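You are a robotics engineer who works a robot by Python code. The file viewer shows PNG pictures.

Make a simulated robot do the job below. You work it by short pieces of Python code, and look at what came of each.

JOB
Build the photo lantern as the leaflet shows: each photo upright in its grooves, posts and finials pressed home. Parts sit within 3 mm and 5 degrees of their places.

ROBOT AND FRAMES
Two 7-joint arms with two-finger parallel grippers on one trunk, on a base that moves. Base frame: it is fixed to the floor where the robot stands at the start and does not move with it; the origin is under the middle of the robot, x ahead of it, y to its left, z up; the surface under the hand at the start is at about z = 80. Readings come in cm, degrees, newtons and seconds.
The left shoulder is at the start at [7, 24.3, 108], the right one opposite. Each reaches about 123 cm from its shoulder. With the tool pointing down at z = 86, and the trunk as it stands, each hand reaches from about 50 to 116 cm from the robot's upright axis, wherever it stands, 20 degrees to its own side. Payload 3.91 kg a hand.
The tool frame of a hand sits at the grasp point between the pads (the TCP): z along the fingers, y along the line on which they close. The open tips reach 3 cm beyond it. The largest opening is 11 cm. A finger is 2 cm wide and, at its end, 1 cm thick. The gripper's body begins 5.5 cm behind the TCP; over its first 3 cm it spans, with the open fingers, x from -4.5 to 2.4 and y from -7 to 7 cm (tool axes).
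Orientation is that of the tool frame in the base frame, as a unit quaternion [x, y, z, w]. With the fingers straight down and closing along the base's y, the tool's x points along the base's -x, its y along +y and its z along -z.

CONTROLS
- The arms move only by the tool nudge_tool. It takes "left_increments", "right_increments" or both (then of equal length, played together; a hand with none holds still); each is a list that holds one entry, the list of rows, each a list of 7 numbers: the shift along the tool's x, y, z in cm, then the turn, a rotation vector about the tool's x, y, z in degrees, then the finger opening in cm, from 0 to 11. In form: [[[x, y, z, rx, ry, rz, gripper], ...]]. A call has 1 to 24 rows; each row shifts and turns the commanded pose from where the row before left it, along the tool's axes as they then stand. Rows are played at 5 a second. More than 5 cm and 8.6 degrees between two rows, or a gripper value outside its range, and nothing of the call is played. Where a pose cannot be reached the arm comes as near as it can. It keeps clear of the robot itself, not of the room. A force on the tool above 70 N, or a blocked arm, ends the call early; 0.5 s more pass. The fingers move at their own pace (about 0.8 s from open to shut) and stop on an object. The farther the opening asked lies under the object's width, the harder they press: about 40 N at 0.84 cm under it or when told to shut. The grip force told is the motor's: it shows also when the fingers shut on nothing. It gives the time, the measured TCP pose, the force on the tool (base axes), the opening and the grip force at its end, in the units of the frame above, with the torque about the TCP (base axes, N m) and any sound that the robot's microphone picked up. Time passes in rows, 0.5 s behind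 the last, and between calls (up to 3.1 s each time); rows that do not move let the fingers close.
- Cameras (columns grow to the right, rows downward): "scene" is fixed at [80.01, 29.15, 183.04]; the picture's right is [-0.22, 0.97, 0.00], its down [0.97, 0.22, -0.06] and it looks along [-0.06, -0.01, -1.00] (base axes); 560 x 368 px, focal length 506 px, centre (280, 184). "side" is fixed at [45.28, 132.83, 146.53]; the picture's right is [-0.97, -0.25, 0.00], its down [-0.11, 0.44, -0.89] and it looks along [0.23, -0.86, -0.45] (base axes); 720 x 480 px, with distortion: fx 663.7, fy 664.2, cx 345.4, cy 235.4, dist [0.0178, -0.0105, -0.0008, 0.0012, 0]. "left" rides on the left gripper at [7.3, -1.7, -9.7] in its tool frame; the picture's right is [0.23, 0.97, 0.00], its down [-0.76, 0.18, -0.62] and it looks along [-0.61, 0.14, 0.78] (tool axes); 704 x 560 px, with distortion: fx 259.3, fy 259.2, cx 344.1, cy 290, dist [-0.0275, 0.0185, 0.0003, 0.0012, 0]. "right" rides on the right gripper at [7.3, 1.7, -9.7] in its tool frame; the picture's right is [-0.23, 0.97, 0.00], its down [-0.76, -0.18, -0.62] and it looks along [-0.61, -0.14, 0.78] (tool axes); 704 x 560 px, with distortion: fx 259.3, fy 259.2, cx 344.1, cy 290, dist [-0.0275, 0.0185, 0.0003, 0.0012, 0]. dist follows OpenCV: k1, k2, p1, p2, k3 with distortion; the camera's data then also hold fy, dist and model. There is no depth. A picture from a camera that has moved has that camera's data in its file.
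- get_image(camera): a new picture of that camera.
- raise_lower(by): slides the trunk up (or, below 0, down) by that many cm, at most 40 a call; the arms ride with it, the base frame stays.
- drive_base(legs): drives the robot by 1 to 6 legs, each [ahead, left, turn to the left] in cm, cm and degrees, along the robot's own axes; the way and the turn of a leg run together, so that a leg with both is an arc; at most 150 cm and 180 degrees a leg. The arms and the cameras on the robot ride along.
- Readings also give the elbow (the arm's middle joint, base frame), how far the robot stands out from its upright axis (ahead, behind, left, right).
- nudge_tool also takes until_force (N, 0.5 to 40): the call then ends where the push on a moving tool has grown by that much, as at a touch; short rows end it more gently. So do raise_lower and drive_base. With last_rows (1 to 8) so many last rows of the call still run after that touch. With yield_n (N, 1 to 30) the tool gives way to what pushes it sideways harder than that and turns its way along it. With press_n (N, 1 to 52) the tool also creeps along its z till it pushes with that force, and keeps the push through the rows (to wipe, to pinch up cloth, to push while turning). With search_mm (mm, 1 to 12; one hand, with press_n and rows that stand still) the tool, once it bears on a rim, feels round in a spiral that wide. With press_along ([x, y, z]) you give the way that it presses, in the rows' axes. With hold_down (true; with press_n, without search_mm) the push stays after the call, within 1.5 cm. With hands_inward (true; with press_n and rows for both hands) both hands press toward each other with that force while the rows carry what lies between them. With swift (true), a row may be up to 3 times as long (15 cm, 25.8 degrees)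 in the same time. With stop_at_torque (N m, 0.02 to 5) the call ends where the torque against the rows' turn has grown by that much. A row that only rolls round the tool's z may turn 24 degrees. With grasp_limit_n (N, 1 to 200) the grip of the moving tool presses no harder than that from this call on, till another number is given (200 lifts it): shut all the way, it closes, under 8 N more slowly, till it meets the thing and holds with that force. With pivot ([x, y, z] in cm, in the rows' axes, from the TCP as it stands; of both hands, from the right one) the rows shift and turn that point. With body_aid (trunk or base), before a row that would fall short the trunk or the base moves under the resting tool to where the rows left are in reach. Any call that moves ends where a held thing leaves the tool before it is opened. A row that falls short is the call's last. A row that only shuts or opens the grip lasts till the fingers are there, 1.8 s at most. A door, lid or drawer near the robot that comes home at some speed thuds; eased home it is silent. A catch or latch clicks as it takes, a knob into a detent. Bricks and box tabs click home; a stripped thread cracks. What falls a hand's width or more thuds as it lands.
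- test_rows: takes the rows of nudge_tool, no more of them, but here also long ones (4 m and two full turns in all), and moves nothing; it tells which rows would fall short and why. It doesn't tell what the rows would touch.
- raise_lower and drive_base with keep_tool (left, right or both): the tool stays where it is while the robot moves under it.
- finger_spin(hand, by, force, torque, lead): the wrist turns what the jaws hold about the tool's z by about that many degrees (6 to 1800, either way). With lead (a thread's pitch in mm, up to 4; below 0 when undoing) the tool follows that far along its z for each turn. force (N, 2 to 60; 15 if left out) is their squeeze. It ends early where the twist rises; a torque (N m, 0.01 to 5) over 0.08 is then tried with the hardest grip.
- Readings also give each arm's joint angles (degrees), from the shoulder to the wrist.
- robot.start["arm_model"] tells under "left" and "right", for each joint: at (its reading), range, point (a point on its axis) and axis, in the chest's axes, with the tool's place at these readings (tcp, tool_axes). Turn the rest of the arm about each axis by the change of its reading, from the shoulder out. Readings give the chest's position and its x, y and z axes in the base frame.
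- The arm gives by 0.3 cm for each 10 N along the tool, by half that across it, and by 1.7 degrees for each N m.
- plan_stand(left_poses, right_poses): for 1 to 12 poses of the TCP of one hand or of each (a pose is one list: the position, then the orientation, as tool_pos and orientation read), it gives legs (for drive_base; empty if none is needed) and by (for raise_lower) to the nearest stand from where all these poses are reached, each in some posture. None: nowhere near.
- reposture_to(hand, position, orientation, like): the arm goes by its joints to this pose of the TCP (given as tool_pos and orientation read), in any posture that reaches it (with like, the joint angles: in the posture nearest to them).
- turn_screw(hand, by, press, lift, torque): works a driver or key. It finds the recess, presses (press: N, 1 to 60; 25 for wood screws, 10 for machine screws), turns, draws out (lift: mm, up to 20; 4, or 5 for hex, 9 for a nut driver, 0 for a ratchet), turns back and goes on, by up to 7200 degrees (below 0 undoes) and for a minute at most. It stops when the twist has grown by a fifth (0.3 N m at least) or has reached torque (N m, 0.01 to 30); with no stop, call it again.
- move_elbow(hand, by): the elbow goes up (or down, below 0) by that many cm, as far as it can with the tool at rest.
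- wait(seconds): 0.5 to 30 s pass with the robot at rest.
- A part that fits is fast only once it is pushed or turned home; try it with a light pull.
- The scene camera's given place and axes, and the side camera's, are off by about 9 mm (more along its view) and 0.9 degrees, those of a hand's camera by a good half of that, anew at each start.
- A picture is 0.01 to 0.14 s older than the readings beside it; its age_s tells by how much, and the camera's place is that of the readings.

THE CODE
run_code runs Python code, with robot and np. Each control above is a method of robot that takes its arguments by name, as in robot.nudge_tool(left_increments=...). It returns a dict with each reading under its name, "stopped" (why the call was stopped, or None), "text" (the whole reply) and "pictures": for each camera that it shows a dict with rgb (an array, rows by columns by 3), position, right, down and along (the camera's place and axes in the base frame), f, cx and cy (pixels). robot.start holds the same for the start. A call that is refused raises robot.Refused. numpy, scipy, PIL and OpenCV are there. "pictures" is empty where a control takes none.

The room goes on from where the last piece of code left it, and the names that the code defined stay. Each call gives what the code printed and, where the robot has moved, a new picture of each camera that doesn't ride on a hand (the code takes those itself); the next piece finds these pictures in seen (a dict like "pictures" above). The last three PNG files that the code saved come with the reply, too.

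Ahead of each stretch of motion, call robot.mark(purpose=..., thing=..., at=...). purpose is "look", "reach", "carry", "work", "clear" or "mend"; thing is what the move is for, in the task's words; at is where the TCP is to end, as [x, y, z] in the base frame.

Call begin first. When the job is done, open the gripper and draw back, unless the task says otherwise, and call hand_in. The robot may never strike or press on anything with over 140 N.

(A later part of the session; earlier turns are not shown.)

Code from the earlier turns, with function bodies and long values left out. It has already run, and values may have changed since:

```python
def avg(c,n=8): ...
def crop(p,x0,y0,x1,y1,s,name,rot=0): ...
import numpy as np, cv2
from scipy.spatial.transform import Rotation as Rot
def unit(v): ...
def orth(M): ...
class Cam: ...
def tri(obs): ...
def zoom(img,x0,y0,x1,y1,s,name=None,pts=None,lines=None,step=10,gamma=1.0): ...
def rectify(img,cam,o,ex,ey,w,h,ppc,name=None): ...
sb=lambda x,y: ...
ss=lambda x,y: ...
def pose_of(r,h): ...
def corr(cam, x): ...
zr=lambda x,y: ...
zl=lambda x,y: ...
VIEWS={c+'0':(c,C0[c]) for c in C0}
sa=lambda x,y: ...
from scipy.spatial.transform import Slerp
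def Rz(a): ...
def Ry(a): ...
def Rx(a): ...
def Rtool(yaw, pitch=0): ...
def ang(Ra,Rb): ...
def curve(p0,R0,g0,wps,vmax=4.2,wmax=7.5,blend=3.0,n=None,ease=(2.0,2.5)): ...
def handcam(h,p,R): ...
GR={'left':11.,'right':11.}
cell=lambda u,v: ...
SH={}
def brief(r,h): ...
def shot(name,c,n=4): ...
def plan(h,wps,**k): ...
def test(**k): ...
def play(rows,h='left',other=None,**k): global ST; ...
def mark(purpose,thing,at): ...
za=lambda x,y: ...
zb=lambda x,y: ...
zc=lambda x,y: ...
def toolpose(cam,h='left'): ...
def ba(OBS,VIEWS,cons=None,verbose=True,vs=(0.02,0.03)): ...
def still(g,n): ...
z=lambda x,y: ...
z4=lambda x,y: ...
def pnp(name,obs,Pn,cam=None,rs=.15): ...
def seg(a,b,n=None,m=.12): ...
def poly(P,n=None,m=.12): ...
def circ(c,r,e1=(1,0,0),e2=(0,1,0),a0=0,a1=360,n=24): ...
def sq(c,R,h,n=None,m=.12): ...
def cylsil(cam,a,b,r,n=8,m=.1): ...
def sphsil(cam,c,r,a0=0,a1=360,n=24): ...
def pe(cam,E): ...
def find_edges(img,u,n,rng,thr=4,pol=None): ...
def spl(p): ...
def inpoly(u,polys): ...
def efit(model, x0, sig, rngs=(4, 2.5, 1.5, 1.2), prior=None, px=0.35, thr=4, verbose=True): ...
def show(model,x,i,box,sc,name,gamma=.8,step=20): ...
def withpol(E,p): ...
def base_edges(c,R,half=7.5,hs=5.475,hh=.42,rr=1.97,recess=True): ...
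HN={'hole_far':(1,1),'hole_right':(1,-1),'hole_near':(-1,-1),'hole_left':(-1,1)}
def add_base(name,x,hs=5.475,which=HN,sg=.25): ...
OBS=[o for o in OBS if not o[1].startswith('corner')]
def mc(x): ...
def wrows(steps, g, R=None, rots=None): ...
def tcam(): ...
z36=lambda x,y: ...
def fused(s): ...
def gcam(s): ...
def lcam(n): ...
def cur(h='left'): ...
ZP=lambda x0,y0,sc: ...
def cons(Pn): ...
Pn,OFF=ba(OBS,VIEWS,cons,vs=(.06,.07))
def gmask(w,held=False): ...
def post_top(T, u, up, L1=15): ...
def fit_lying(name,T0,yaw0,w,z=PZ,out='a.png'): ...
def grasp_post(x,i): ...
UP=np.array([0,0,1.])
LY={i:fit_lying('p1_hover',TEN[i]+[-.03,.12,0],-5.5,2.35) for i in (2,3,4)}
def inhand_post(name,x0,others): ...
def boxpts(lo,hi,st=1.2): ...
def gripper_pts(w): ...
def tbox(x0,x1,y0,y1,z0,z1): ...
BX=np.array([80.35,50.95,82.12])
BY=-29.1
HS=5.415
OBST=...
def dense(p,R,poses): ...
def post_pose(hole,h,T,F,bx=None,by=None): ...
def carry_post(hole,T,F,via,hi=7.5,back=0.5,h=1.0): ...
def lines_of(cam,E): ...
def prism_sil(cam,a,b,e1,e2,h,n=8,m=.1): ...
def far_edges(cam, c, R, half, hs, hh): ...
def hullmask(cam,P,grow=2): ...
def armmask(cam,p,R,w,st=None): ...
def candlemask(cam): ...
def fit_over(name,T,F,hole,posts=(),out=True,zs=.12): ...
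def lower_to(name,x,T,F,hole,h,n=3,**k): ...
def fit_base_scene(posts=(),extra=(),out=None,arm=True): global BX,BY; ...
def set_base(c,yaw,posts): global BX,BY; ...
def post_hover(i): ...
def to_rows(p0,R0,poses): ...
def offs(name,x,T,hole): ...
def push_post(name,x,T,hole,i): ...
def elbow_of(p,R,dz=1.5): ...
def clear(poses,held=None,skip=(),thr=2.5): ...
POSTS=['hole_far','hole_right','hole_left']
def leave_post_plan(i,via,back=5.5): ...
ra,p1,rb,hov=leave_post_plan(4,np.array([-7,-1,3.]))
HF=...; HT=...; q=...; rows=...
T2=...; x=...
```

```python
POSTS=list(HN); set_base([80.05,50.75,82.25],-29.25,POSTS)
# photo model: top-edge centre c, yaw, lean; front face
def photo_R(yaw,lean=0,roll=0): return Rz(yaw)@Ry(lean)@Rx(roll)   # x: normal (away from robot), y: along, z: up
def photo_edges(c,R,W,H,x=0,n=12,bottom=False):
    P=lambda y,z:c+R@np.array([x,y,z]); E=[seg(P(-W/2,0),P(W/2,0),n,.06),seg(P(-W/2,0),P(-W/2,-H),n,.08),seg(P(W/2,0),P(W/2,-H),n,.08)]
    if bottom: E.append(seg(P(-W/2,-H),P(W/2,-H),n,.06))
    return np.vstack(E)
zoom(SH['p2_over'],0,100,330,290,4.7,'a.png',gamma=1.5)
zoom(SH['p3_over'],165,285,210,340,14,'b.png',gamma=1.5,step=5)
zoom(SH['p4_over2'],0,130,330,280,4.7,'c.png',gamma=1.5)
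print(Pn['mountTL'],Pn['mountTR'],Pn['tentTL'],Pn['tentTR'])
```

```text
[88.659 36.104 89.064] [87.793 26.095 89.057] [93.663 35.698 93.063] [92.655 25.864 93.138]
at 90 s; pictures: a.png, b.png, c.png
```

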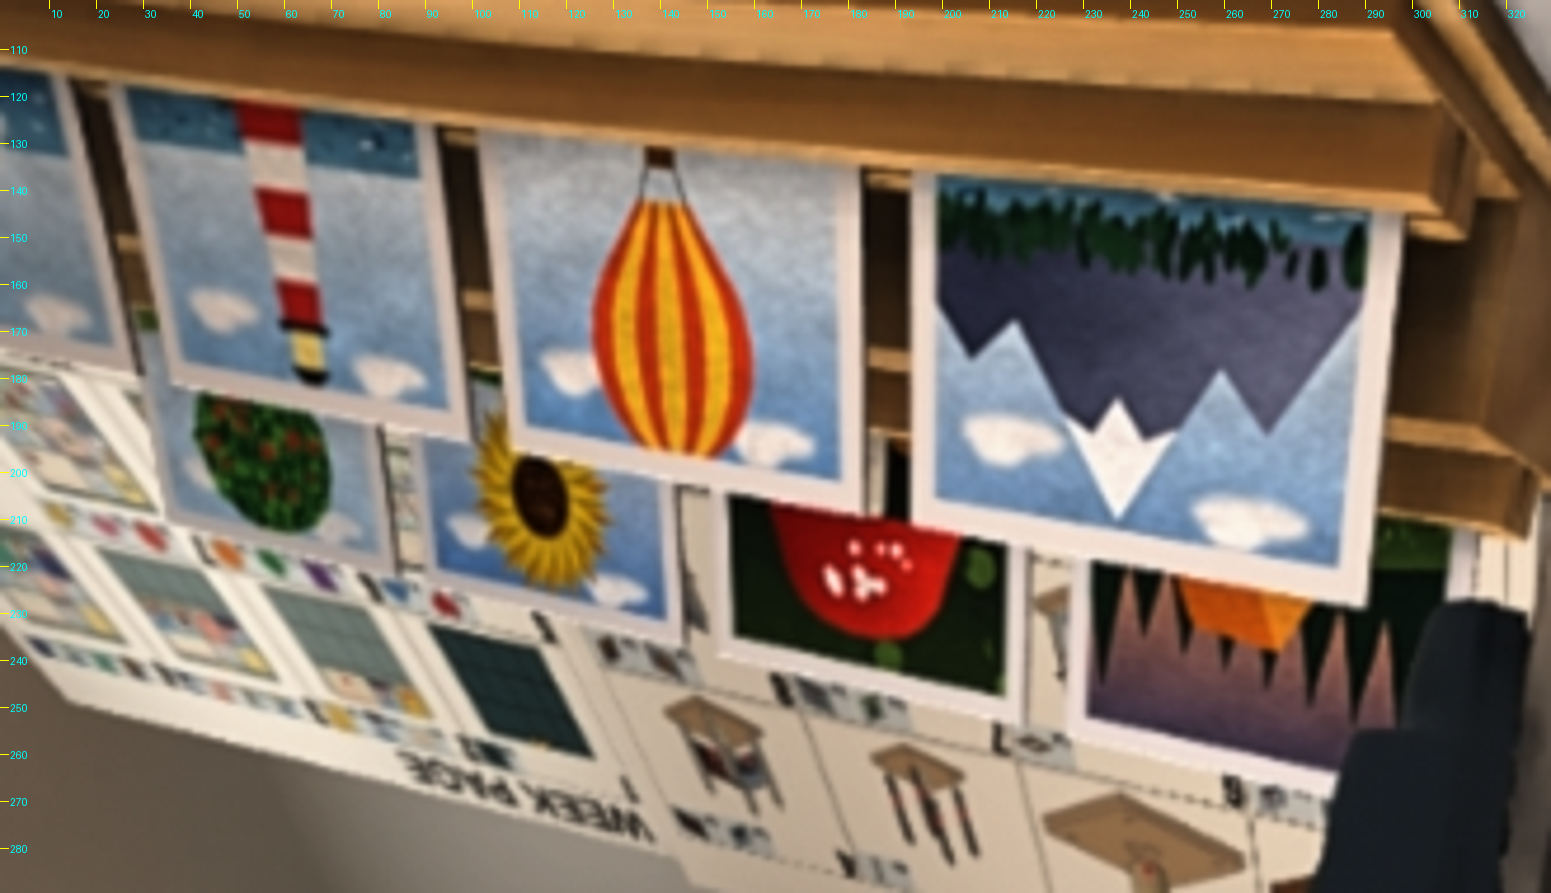

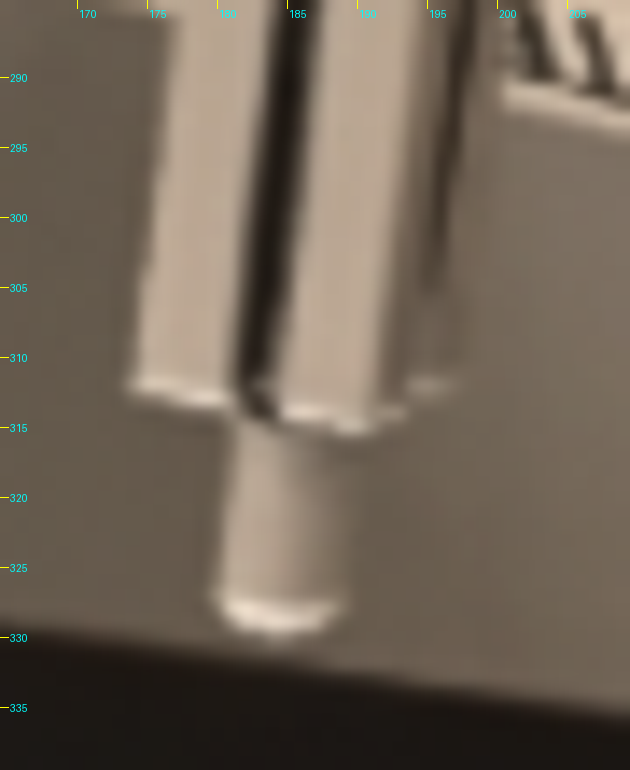

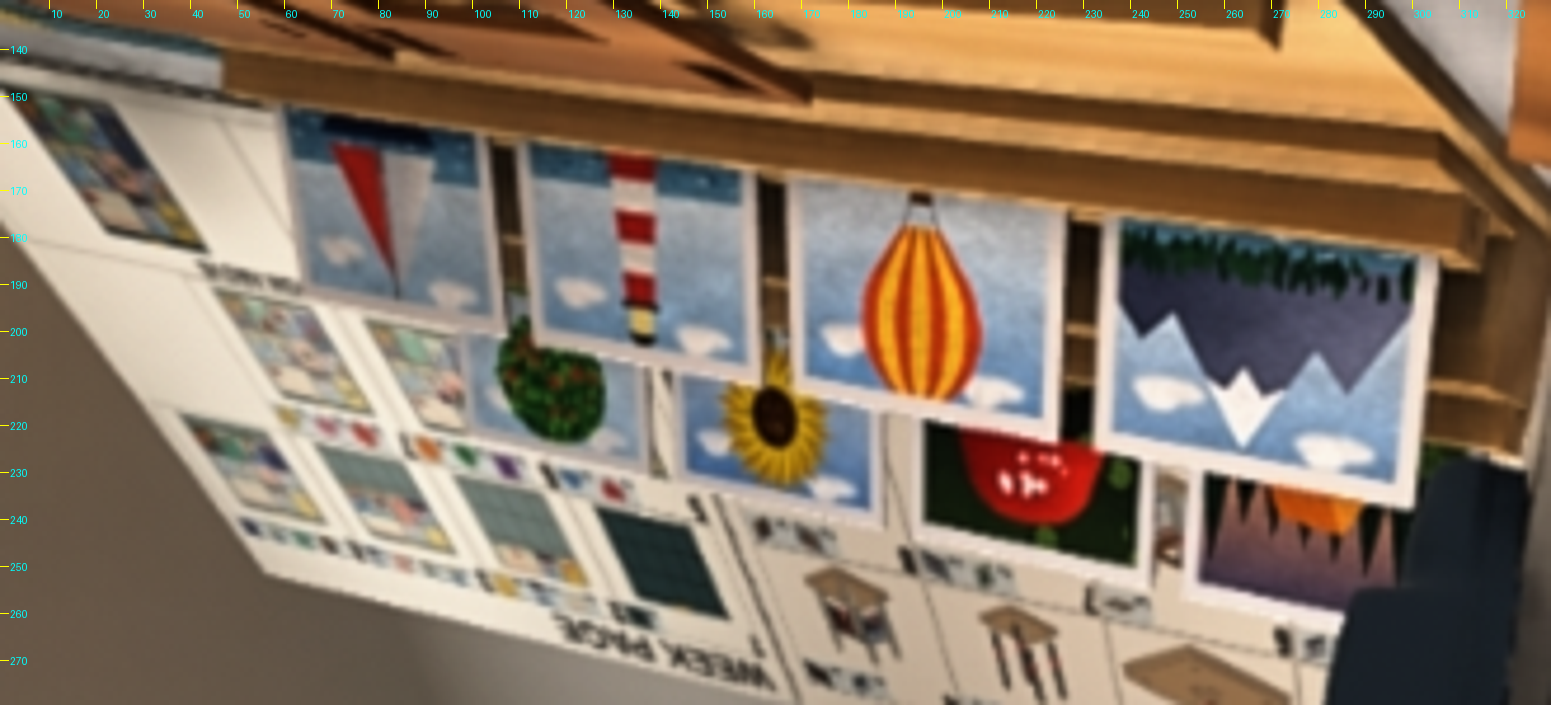

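```python
g2=ZP(0,100,4.7); g4=ZP(0,130,4.7); g1=ZP(30,60,5.5)
for n in ('p1_over','p2_over','p4_over2'): VIEWS[n]=('left',gcam(SH[n]))
OBS=[o for o in OBS if o[0] not in ('p1_over','p2_over','p4_over2')]
for k,p in dict(mountTL=(1367,606),mountTR=(910,522),mountBL=(1402,214),mountBR=(913,172),ballTL=(862,514),ballTR=(510,449),lightTL=(468,441),lightTR=(172,385),sailTL=(137,376),mushTL=(1023,724),mushTR=(719,655),tentTR=(1068,733),sunTL=(682,643),sunTR=(416,585),treeTL=(390,578),treeTR=(165,522)).items(): OBS.append(('p2_over',k,g2(*p),.4))
for k,p in dict(mountTL=(1414,508),mountTR=(1095,449),mountBL=(1438,256),mountBR=(1104,216),ballTL=(1058,442),ballTR=(791,392),lightTL=(760,385),lightTR=(532,342),sailTL=(506,336),sailTR=(300,297),mushTL=(1150,587),mushTR=(910,535),tentTR=(1183,594),sunTL=(884,529),sunTR=(671,483),treeTL=(648,477),treeTR=(465,437)).items(): OBS.append(('p4_over2',k,g4(*p),.4))
for k,p in dict(mountTL=(645,709),mountTR=(160,621),mountBL=(613,168),mountBR=(70,130),ballTL=(111,613),tentTL=(912,1025),tentTR=(506,936),mushTL=(462,920),mushTR=(130,838)).items(): OBS.append(('p1_over',k,g1(*p),.4))
for k,p in dict(ballTL=(1086,847),lightTL=(787,888),lightTR=(532,910),sailTL=(499,914),sailTR=(260,939),treeTL=(513,1068),treeTR=(277,1093),sunTL=(801,1042),sunTR=(548,1066),mountBR=(1054,755),mountBL=(1303,723)).items(): OBS.append(('right0',k,zr(*p),.7))
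for k,p in dict(ballTL=(822,257),ballTR=(1025,320),lightTL=(1050,333),lightTR=(1260,402),sailTL=(1287,410),sailTR=(1487,482),mushTL=(862,140),mushTR=(1075,210),sunTL=(1107,222),sunTR=(1320,293),treeTL=(1345,303),treeTR=(1562,377)).items(): OBS.append(('scene0',k,sb(*p),.7))
OFF_old={k:v.copy() for k,v in OFF.items()}
Pn,OFF2=ba(OBS,VIEWS,cons,vs=(.06,.09))
for k in ['mount','ball','light','sail','tent','mush','sun','tree']:
    a,b=Pn[k+'TL'],Pn[k+'TR']; print(k,(a+b)/2,np.linalg.norm(a-b).round(3),np.degrees(np.arctan2(-(a-b)[0],(a-b)[1])).round(2))
print(Pn['mountBL']-Pn['mountTL'],Pn['mountBR']-Pn['mountTR'],np.linalg.norm(Pn['mountBL']-Pn['mountBR']),np.linalg.norm(Pn['hole_far']-Pn['hole_near'])/2**.5)
cam=lcam('p3_over'); B=Rz(-29.41); c=np.array([80.137,50.711,82.234])+B@np.array([HS,-HS,0]); gz=ZP(165,285,14)
print('pin top',B.T@(cam.onplane(gz(280,628),c-B[:,0]*.25,B[:,0])-c),'shaft top',B.T@(cam.onplane(gz(128,393),c-B[:,0]*.675,B[:,0])-c),B.T@(cam.onplane(gz(368,436),c-B[:,0]*.675,B[:,0])-c))
```

```text
cost 118.4 632 {'prior': 0.69, 'scene0': 0.85, 'side0': 0.65, 'left0': 0.61, 'right0': 0.73, 'candle_pre': 0.38, 'candle_grip': 0.44, 'candle_pre2': 0.47, 'candle_place': 0.43, 'candle_grip2': 0.63, 'p1_hover': 0.21, 'p1_over': 0.8, 'p2_over': 0.58, 'p4_over2': 0.56, 'fing': 1.14, 'cons': 0.2}
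{'scene': array([ 0.483, -0.882, -0.315,  0.24 ,  0.144, -0.011]), 'side': array([-0.302, -0.227, -0.307,  0.781, -0.13 ,  0.155]), 'left': array([ 0.44 ,  0.027,  0.741, -0.471,  0.142,  0.032]), 'right': array([ 0.774,  0.06 , -0.384,  0.294, -0.07 ,  0.219])} [-0.042  0.117] cam in tool [ 6.929 -1.162 -9.137]
mount [88.265 31.187 89.105] 10.16 -5.45
ball [87.204 19.834 89.106] 10.048 -5.92
light [86.089  8.501 89.106] 10.102 -5.37
sail [84.971 -2.786 89.076] 9.925 -6.45
tent [93.158 30.795 93.085] 9.96 -6.01
mush [92.118 19.427 93.072] 10.072 -5.37
sun [90.977  8.001 93.07 ] 10.051 -6.82
tree [89.859 -3.244 93.053] 10.005 -5.36
[-0.939  0.107 -6.174] [-0.925  0.217 -6.158] 10.048657808271848 10.845293580343572
pin top [-0.25   0.128 17.263] shaft top [-0.675 -0.707 15.768] [-0.675  0.68  15.797]
at 90 s; pictures: none, as the robot has not moved
```

```python
LEAN=8.6; RP=photo_R(-5.6,LEAN); PWID=10.02; PH=7.6; OVER=1.3
PH0={k:(Pn[k+'TL']+Pn[k+'TR'])/2 for k in ['mount','ball','light','sail','tent','mush','sun','tree']}
for k in POSTS: OBST[k]=(BX+Rz(BY)@np.array([HN[k][0]*HS,HN[k][1]*HS,8.65]),Rz(BY),np.array([.7,.7,8.65]))
OBST.pop('row1',None); OBST.pop('row2',None)
OBST['rack1']=tbox(22,27,-47,0,80,83); OBST['rack2']=tbox(27,32,-47,0,80,87); OBST['parts']=tbox(5,21,-47,-17,80,82.4)
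for k,c in PH0.items(): OBST[k]=(c-RP[:,2]*PH/2,RP,np.array([.12,5.03,PH/2]))
def photo_grasp(c,Rp,sg,up=0):
    R=np.array([sg*Rp[:,1],sg*Rp[:,0],-Rp[:,2]]).T
    return c+sg*Rp[:,1]*1.0+(3-OVER+up)*Rp[:,2],R
def slerp(Ra,Rb,t): return Slerp([0,1],Rot.from_matrix([Ra,Rb]))(t).as_matrix()
p,R=cur(); p1=p-5.5*R[:,2]; a=curve(p,R,3,[(p1,R,3)],ease=(1.5,1)); ra=still(3,2)+to_rows(p,R,a)
hov,Rg=photo_grasp(PH0['mount'],RP,-1,2.5); print(hov,ang(R,Rg))
b=curve(p1,R,3,[(np.array([67,41,97.]),slerp(R,Rg,.3),3),(np.array([80,31,99.]),slerp(R,Rg,.75),2.5),(hov+RP[:,2]*3,Rg,2.5),(hov,Rg,2.5)],blend=3,ease=(1.5,3),wmax=8.2)
clear(dense(p1,R,b),skip=('tray',)); rb=to_rows(p1,R,b); print(len(rb),np.linalg.norm(np.array(rb)[:,3:6],axis=1).max())
print(robot.test_rows(left_increments=[to_rows(p,R,[a[-1]]+b)])['text'])
```

```text
[88.793 30.131 93.257] 127.33328380622375
clearances {('fing', 'hole_near'): (1.04, 4), ('fing', 'tent'): (1.29, 35), ('fing', 'mount'): (1.65, 35)} of 36
18 8.27269730828365
every row is in reach
at 90 s; pictures: scene, side
```

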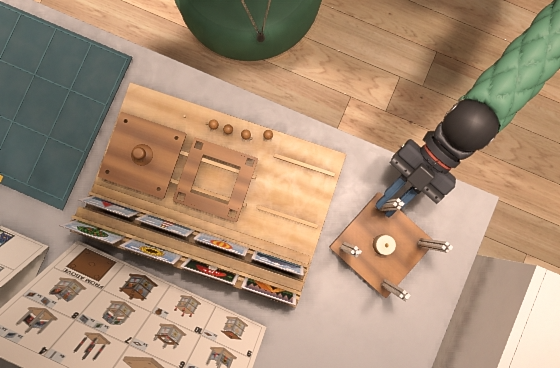

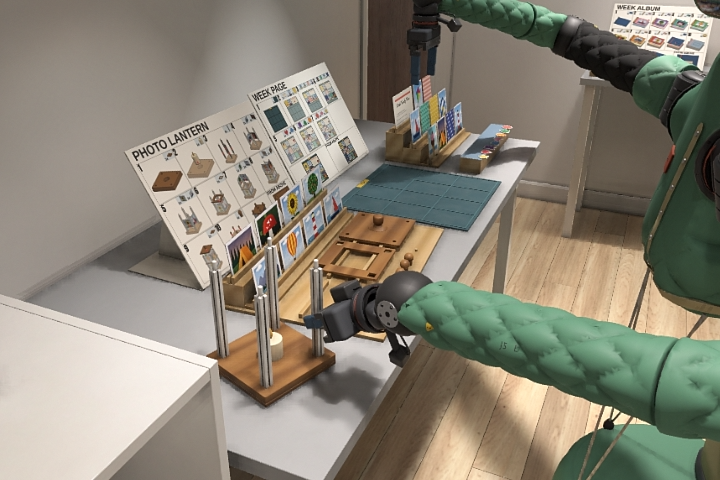

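```python
b=curve(p1,R,3,[(np.array([64.5,42,98.]),slerp(R,Rg,.3),3),(np.array([80,30,99.]),slerp(R,Rg,.75),2),(hov+RP[:,2]*4,Rg,2),(hov,Rg,2)],blend=3,ease=(1.5,3),wmax=8.2)
best=clear(dense(p1,R,b),skip=('tray',)); rb=to_rows(p1,R,b); print(len(rb))
if min(v[0] for v in best.values())>1.3:
    mark('clear','post',p1); play(ra)
    mark('reach','mountain photo',hov); play(rb); print(cur()[0]-hov,ang(cur()[1],Rg))
    s=shot('mount_hover','left'); cam=lcam('mount_hover')
    E=np.vstack([photo_edges(c,RP,PWID,PH) for c in PH0.values()])
    zoom(s,0,0,704,400,2.25,'a.png',step=50,lines=lines_of(cam,E)); zoom(s,270,40,430,260,6,'b.png',step=10)
```

```text
clearances {('fing', 'hole_near'): (2.03, 3), ('fing', 'tent'): (1.54, 37), ('fing', 'mount'): (1.49, 37)} of 38
19
left [66.93, 51.41, 92.62] [0.216, 0.841, -0.123, 0.481] F [-0.1, 0.4, -0.3] T [0.0, 0.01, 0.0] w 3.02 ff 0.1 J [75.6, 94.9, -83.4, 121.6, 91.1, -23.0, -5.0] elb [6.27, 78.44, 109.16] stop None t 92.0
["left joints allow a turn about the tool's z of: [160.0, -170.0]", 'stops so far: 1, the hardest at 76 N']
left [88.83, 29.99, 93.28] [-0.671, 0.738, 0.058, -0.05] F [-0.6, -0.1, 0.0] T [0.0, 0.01, 0.01] w 2.01 ff 0.0 J [87.3, 42.1, -80.6, 81.1, 91.1, -104.0, 123.9] elb [49.73, 57.72, 106.84] stop None t 97.0
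["left joints allow a turn about the tool's z of: [290.0, -50.0]", 'stops so far: 1, the hardest at 76 N']
[ 0.097  0.045 -0.026] 0.31676724679950696
at 97 s; pictures: scene, side, a.png, b.png
```

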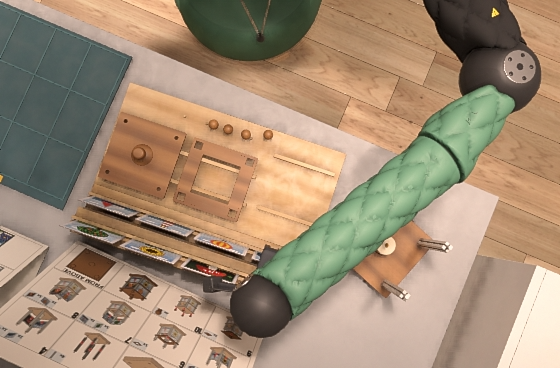

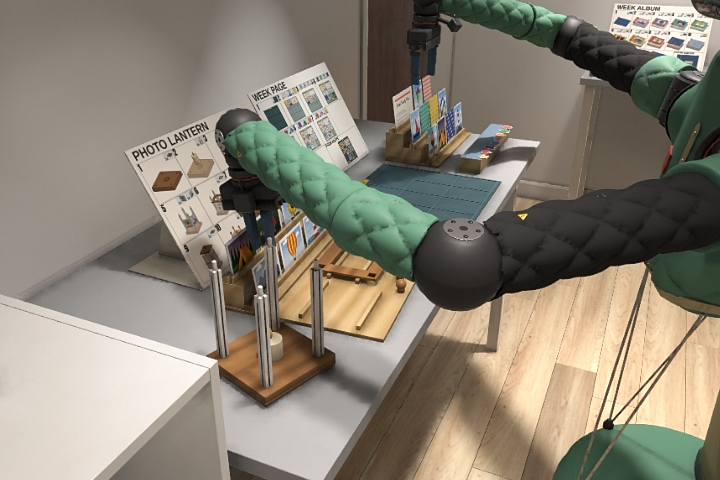

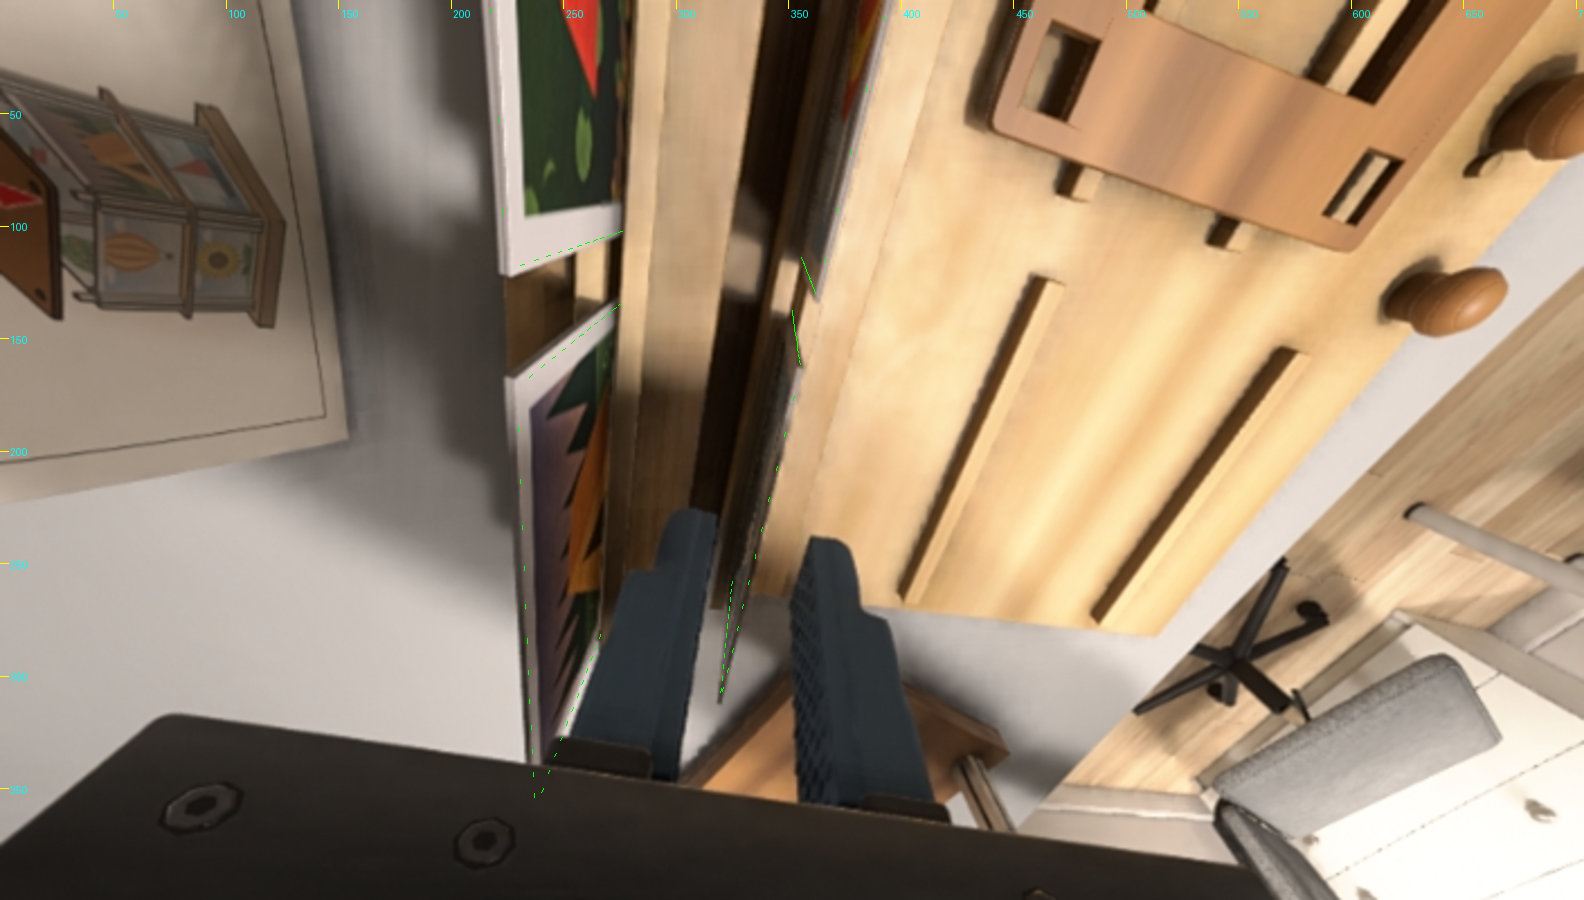

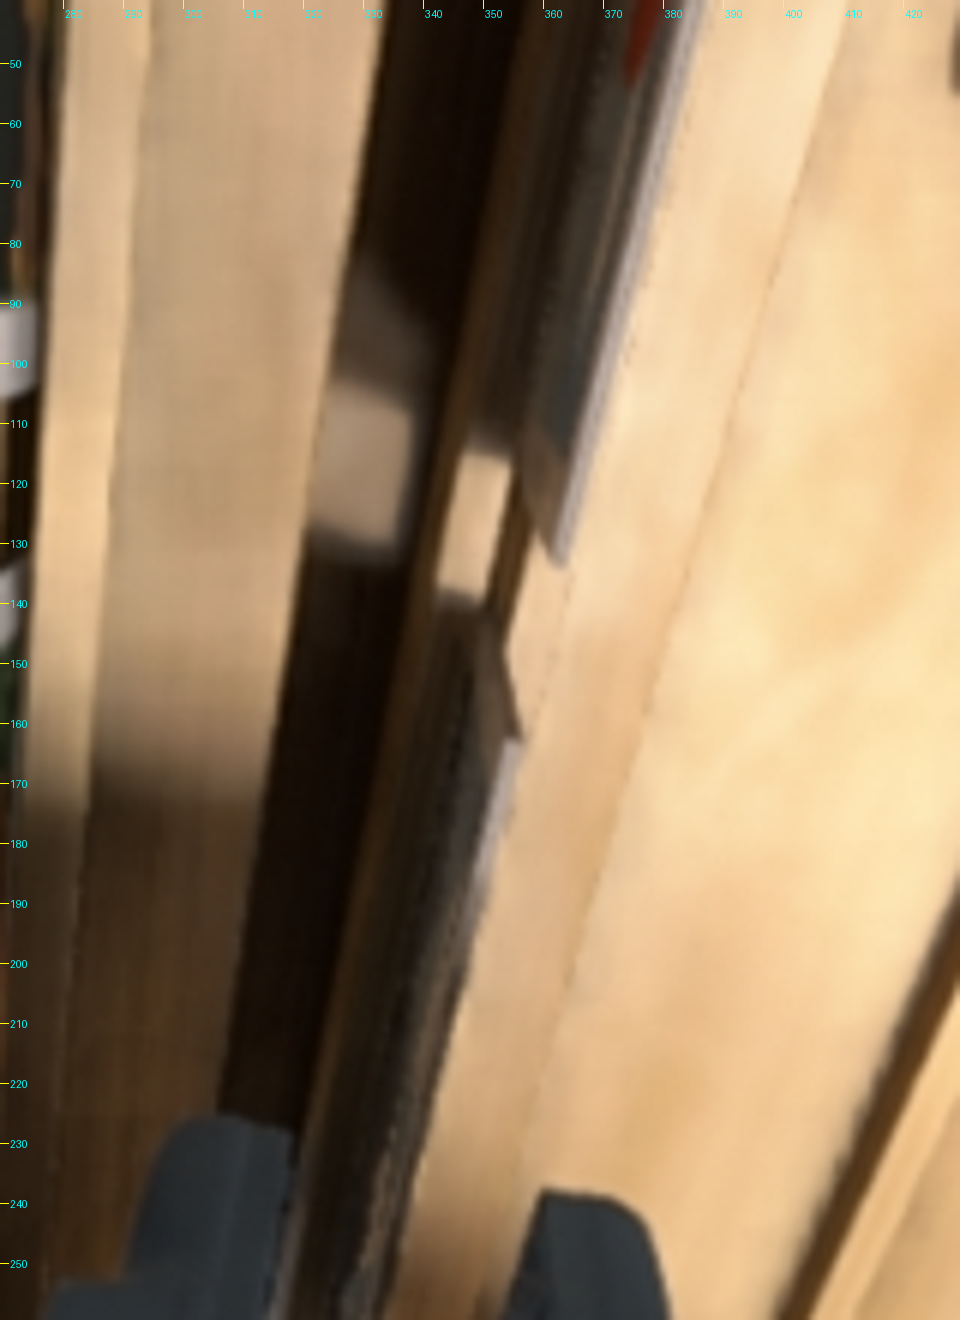

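```python
PT=.075
def plate_edges(c,R,far=False,n=14):
    # c: top-edge centre, R: tool-like axes (x along toward the camera, y normal, z down); edges seen from the -y side
    P=lambda x,y,z:c+R@np.array([x,y,z]); W=PWID/2
    E=[seg(P(-W,PT,0),P(W,PT,0),2*n,.03),seg(P(W,PT,0),P(W,PT,PH-1.5),n,.08)]
    if far: E.append(seg(P(-W,-PT,0),P(-W,-PT,PH-1.5),n,.1))
    return np.vstack(E)
def fit_rack(name,key,sg,w=2,out='a.png'):
    s=SH[name]; cam=lcam(name); c0=PH0[key]+RP[:,0]*PT; R0=photo_grasp(c0,RP,sg)[1]; M=gmask(w)
    def m(x): return [(s,cam,plate_edges(c0+R0@x[:3],R0@Rot.from_rotvec(np.radians([x[3],0,x[4]])).as_matrix(),True),M)]
    x=efit(m,np.zeros(5),[.15,.15,.08,.5,.3],rngs=(3,2,1.2)); show(m,x,0,(290,120,390,340),6,out,step=10,gamma=.7)
    return c0+R0@x[:3],R0@Rot.from_rotvec(np.radians([x[3],0,x[4]])).as_matrix()
c,Rc=fit_rack('mount_hover','mount',-1)
def grasp_photo(c,Rc,key,label):
    p,R=cur(); tgt=c+Rc@np.array([1.0,0,-(3-OVER)]); d=R.T@(tgt-p); print('move (tool)',d,'turn',np.degrees(Rot.from_matrix(R.T@Rc).as_rotvec()))
    mark('reach',label,tgt); g=GR['left']
    rows=[[d[0],d[1],d[2]*.3,0,0,0,g],[0,0,d[2]*.4,0,0,0,g],[0,0,d[2]*.3,0,0,0,1.2]]+still(0,2)
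    play([[float(v) for v in r] for r in rows],until_force=5); shot(key+'_grip','left'); print(cur()[0]-tgt)
if np.linalg.norm(c-PH0['mount'])<.4:
    grasp_photo(c,Rc,'mount','mountain photo'); zoom(SH['mount_grip'],270,60,430,360,4.5,'b.png',step=10,gamma=.7)
```

```text
fit [(54, 0.16)] x [-0.013  0.058  0.041 -0.167 -0.016] sd [0.032 0.008 0.074 0.175 0.069]
move (tool) [0.051 0.064 2.529] turn [0.017 0.232 0.096]
left [88.35, 30.06, 90.87] [-0.671, 0.738, 0.059, -0.048] F [0.0, -0.1, -0.1] T [0.0, -0.07, -0.01] w 0.01 ff 38.6 J [85.6, 42.6, -81.3, 82.1, 90.2, -102.2, 124.2] elb [49.13, 58.19, 106.37] stop None t 99.1
["left joints allow a turn about the tool's z of: [290.0, -50.0]", 'stops so far: 1, the hardest at 76 N']
[-0.065  0.042  0.133]
at 99 s; pictures: scene, side, a.png, b.png
```

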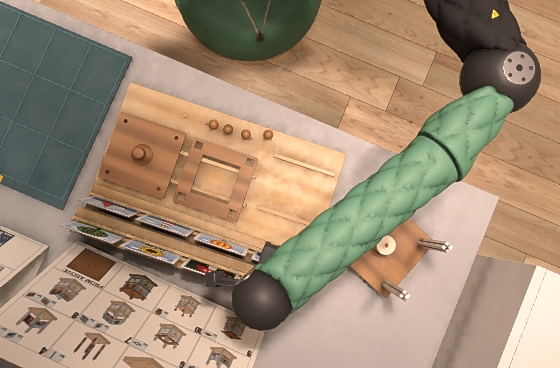

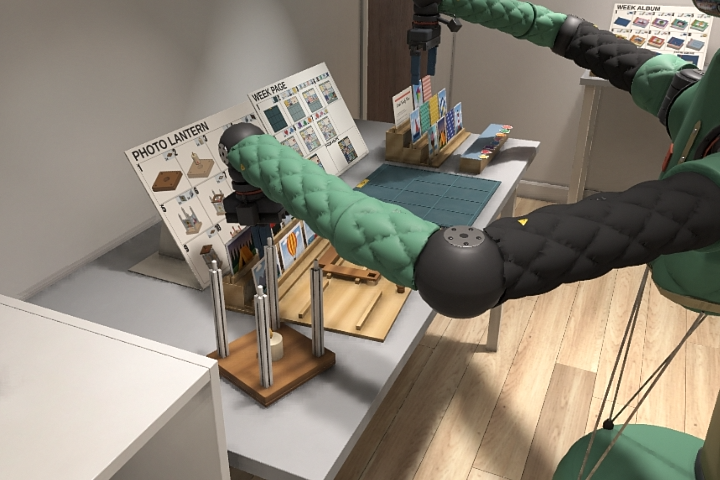

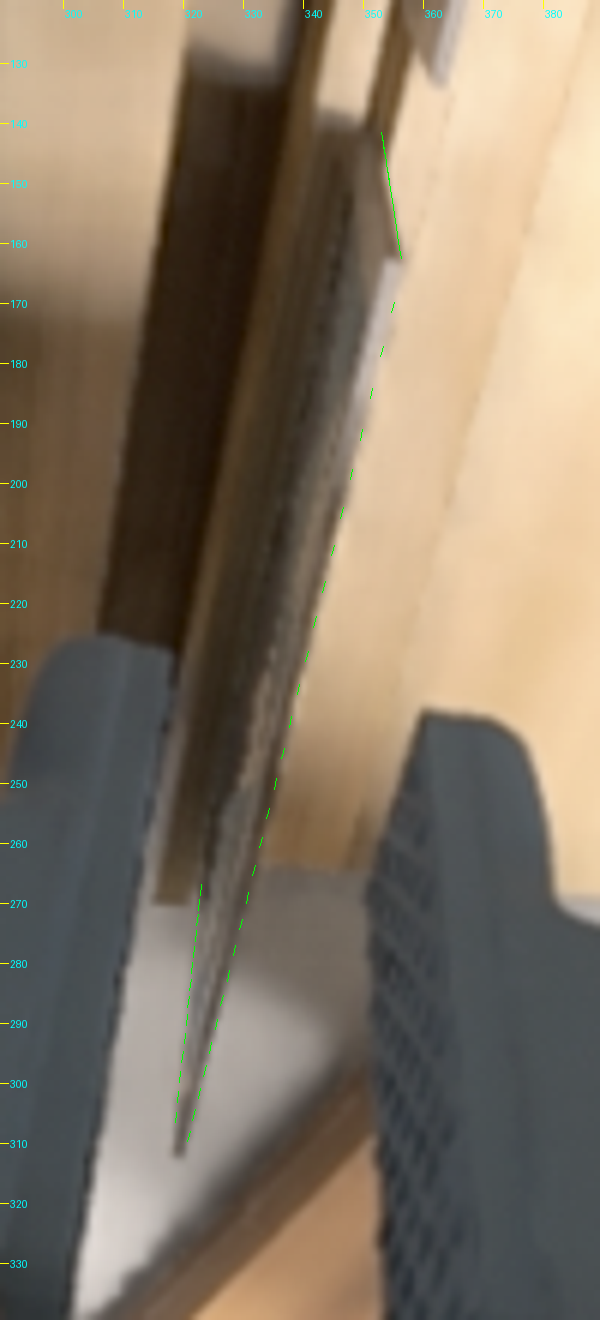

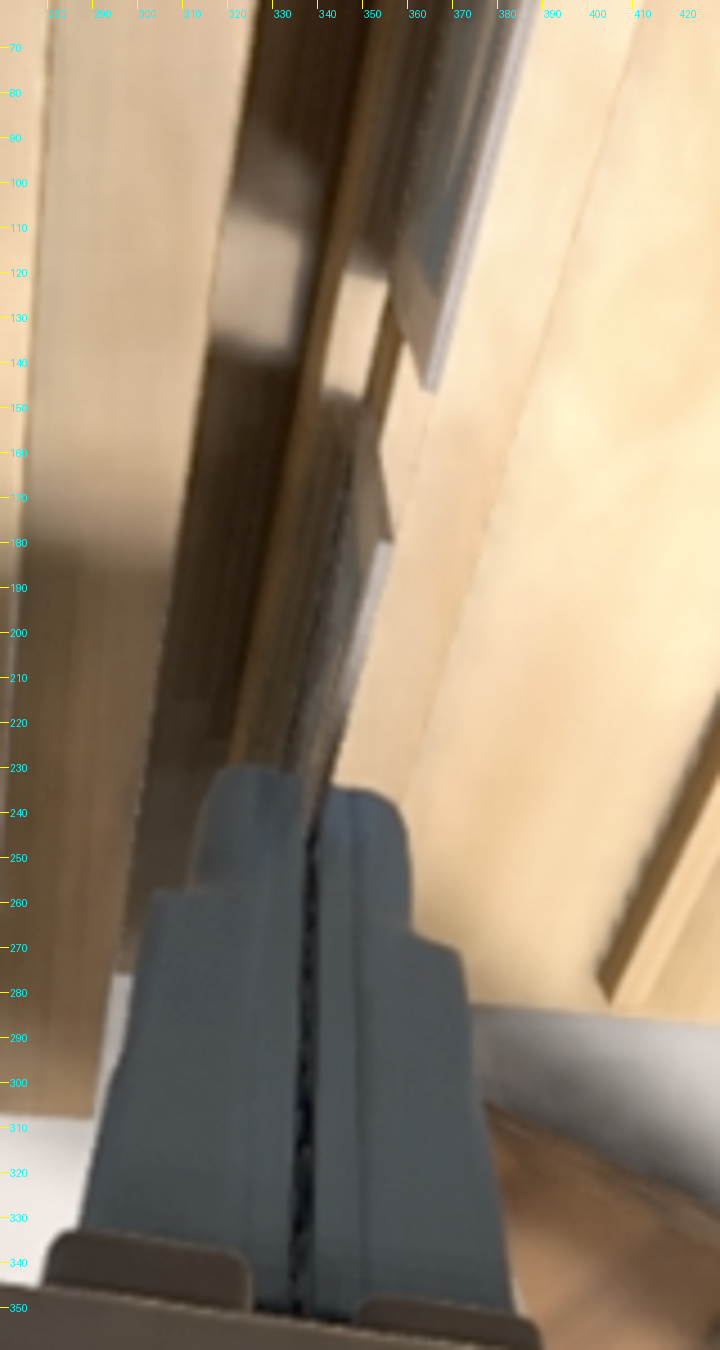

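```python
ZS,ZPIN=15.78,17.3
SLOT={'left':90,'back':0,'right':-90,'front':180}
def slot_pose(slot,sg,hb,ct,Ft=np.eye(3),bx=None,by=None):
    # tool pose that puts the held photo's bottom edge hb above the base top; ct, Ft: photo top centre and axes in the tool frame
    bx=BX if bx is None else bx; by=BY if by is None else by
    o=Rz(by+SLOT[slot])[:,0]; y=-sg*o; W=np.array([np.cross(y,-UP),y,-UP]).T; R=W@Ft.T
    return bx+o*HS+UP*(hb+PH)-R@ct,R
def yawof(R): return np.degrees(np.arctan2(R[1,1],R[0,1]))-90
def carry_photo(key,slot,sg,ct,dyaw,mid=None):
    p,R=cur(); q,S=slot_pose(slot,sg,ZPIN+.5,ct); OBST.pop(key,None)
    S0=Rz(-dyaw)@S; Rt=lambda t:Rz(dyaw*t)@slerp(R,S0,min(1,t*2))
    top=q[2]+1.0; p1=p-R[:,2]*2.5
    d=(q-p1)*[1,1,0]; m1=p1+d*.12+[-1.5,0,0]; m1[2]=max(p1[2]+6,top-5); m2=p1+d*.45 if mid is None else np.array(mid,float); m2[2]=top+.5
    poses=curve(p,R,0,[(p1,R,0),(m1,Rt(.2),0),(m2,Rt(.55),0),(q+[0,0,1.2],Rt(.97),0),(q,S,0)],blend=3,ease=(2,2.5),wmax=8.2)
    held=ct+boxpts([-5,-.08,0],[5,.08,PH],.7)
    best=clear(dense(p,R,poses)[5:],(held,0.1),skip=('tray',)); rows=to_rows(p,R,poses); print(len(rows),np.linalg.norm(np.array(rows)[:,3:6],axis=1).max(),q,ang(S0,R)); return rows,q,S
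p,R=fused(SH['mount_grip']); CT=R.T@(c-p); CT[1]=0; print(CT)
rows,q,S=carry_photo('mount','left',-1,CT,-113.7); test(left=rows)
```

```text
[-0.949  0.     1.829]
clearances {('held', 'hole_right'): (1.87, 14), ('held', 'hole_far'): (0.5, 28), ('held', 'hole_left'): (0.5, 28)} of 29
17 8.003864369749271 [ 81.868  55.938 109.479] 8.744361798650235
every row is in reach
at 99 s; pictures: scene, side
```

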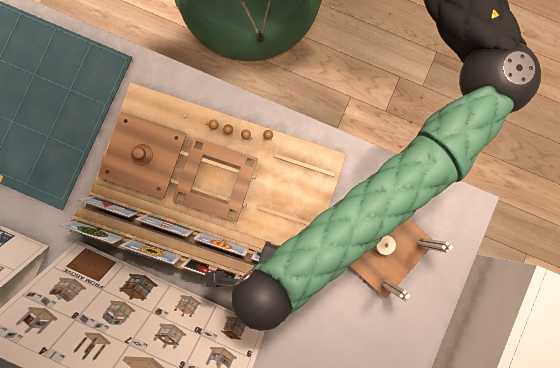

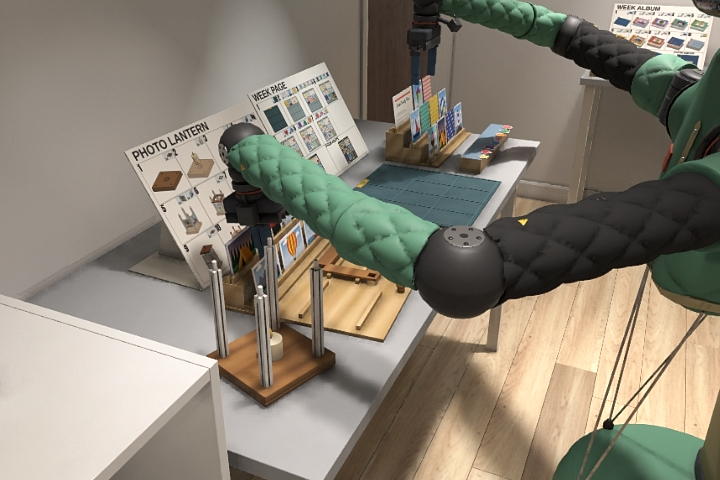

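```python
def carry_photo(key,slot,sg,ct,dyaw,mid=None,back=2.):
    p,R=cur(); q,S=slot_pose(slot,sg,ZPIN+.7,ct); OBST.pop(key,None)
    S0=Rz(-dyaw)@S; Rt=lambda t:Rz(dyaw*t)@slerp(R,S0,min(1,t*2))
    top=q[2]+1.8; p1=p-R[:,2]*4
    d=(q-p1)*[1,1,0]; m1=p1+d*.1+[-back,0,0]; m1[2]=max(p1[2]+5,top-4); m2=p1+d*.45 if mid is None else np.array(mid,float); m2[2]=top+.5
    poses=curve(p,R,0,[(p1,R,0),(m1,Rt(.2),0),(m2,Rt(.55),0),(q+[0,0,1.6],Rt(.97),0),(q,S,0)],blend=3,ease=(2.5,3),wmax=8.2)
    held=ct+boxpts([-5,-.08,0],[5,.08,PH],.7)
    best=clear(dense(p,R,poses)[3:],(held,0.1),skip=('tray',)); rows=to_rows(p,R,poses); print(len(rows),np.linalg.norm(np.array(rows)[:,3:6],axis=1).max(),q,ang(S0,R)); return rows,q,S
rows,q,S=carry_photo('mount','left',-1,CT,-113.7)
mark('carry','mountain photo',q); play(rows); p,R=cur(); print(p-q,np.degrees(Rot.from_matrix(R@S.T).as_rotvec()))
s=shot('mount_over','left'); zoom(s,0,0,704,400,2.25,'a.png',step=50); zoom(s,300,70,410,250,8,'b.png',step=10)
sd=shot('tmp','side',6); zoom(sd,190,150,345,420,5,'c.png')
```

```text
clearances {('held', 'rack1'): (2.27, 0), ('held', 'rack2'): (2.02, 0), ('held', 'ball'): (1.48, 0), ('held', 'hole_far'): (0.7, 32), ('held', 'hole_left'): (0.7, 32)} of 33
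18 8.007684011669575 [ 81.868  55.938 109.679] 8.744361798650235
left [81.71, 55.9, 109.42] [0.253, 0.967, -0.002, 0.003] F [0.5, -0.7, -0.2] T [0.02, -0.01, 0.0] w 0.0 ff 39.0 J [100.4, 61.9, -81.5, 83.1, 92.8, -107.3, -7.5] elb [35.0, 70.06, 113.49] stop None t 103.8
["left joints allow a turn about the tool's z of: [160.0, -180.0]", 'stops so far: 1, the hardest at 76 N']
[ 0.035  0.032 -0.29 ] [-0.288 -0.283 -0.117]
at 104 s; pictures: scene, side, a.png, b.png, c.png
```

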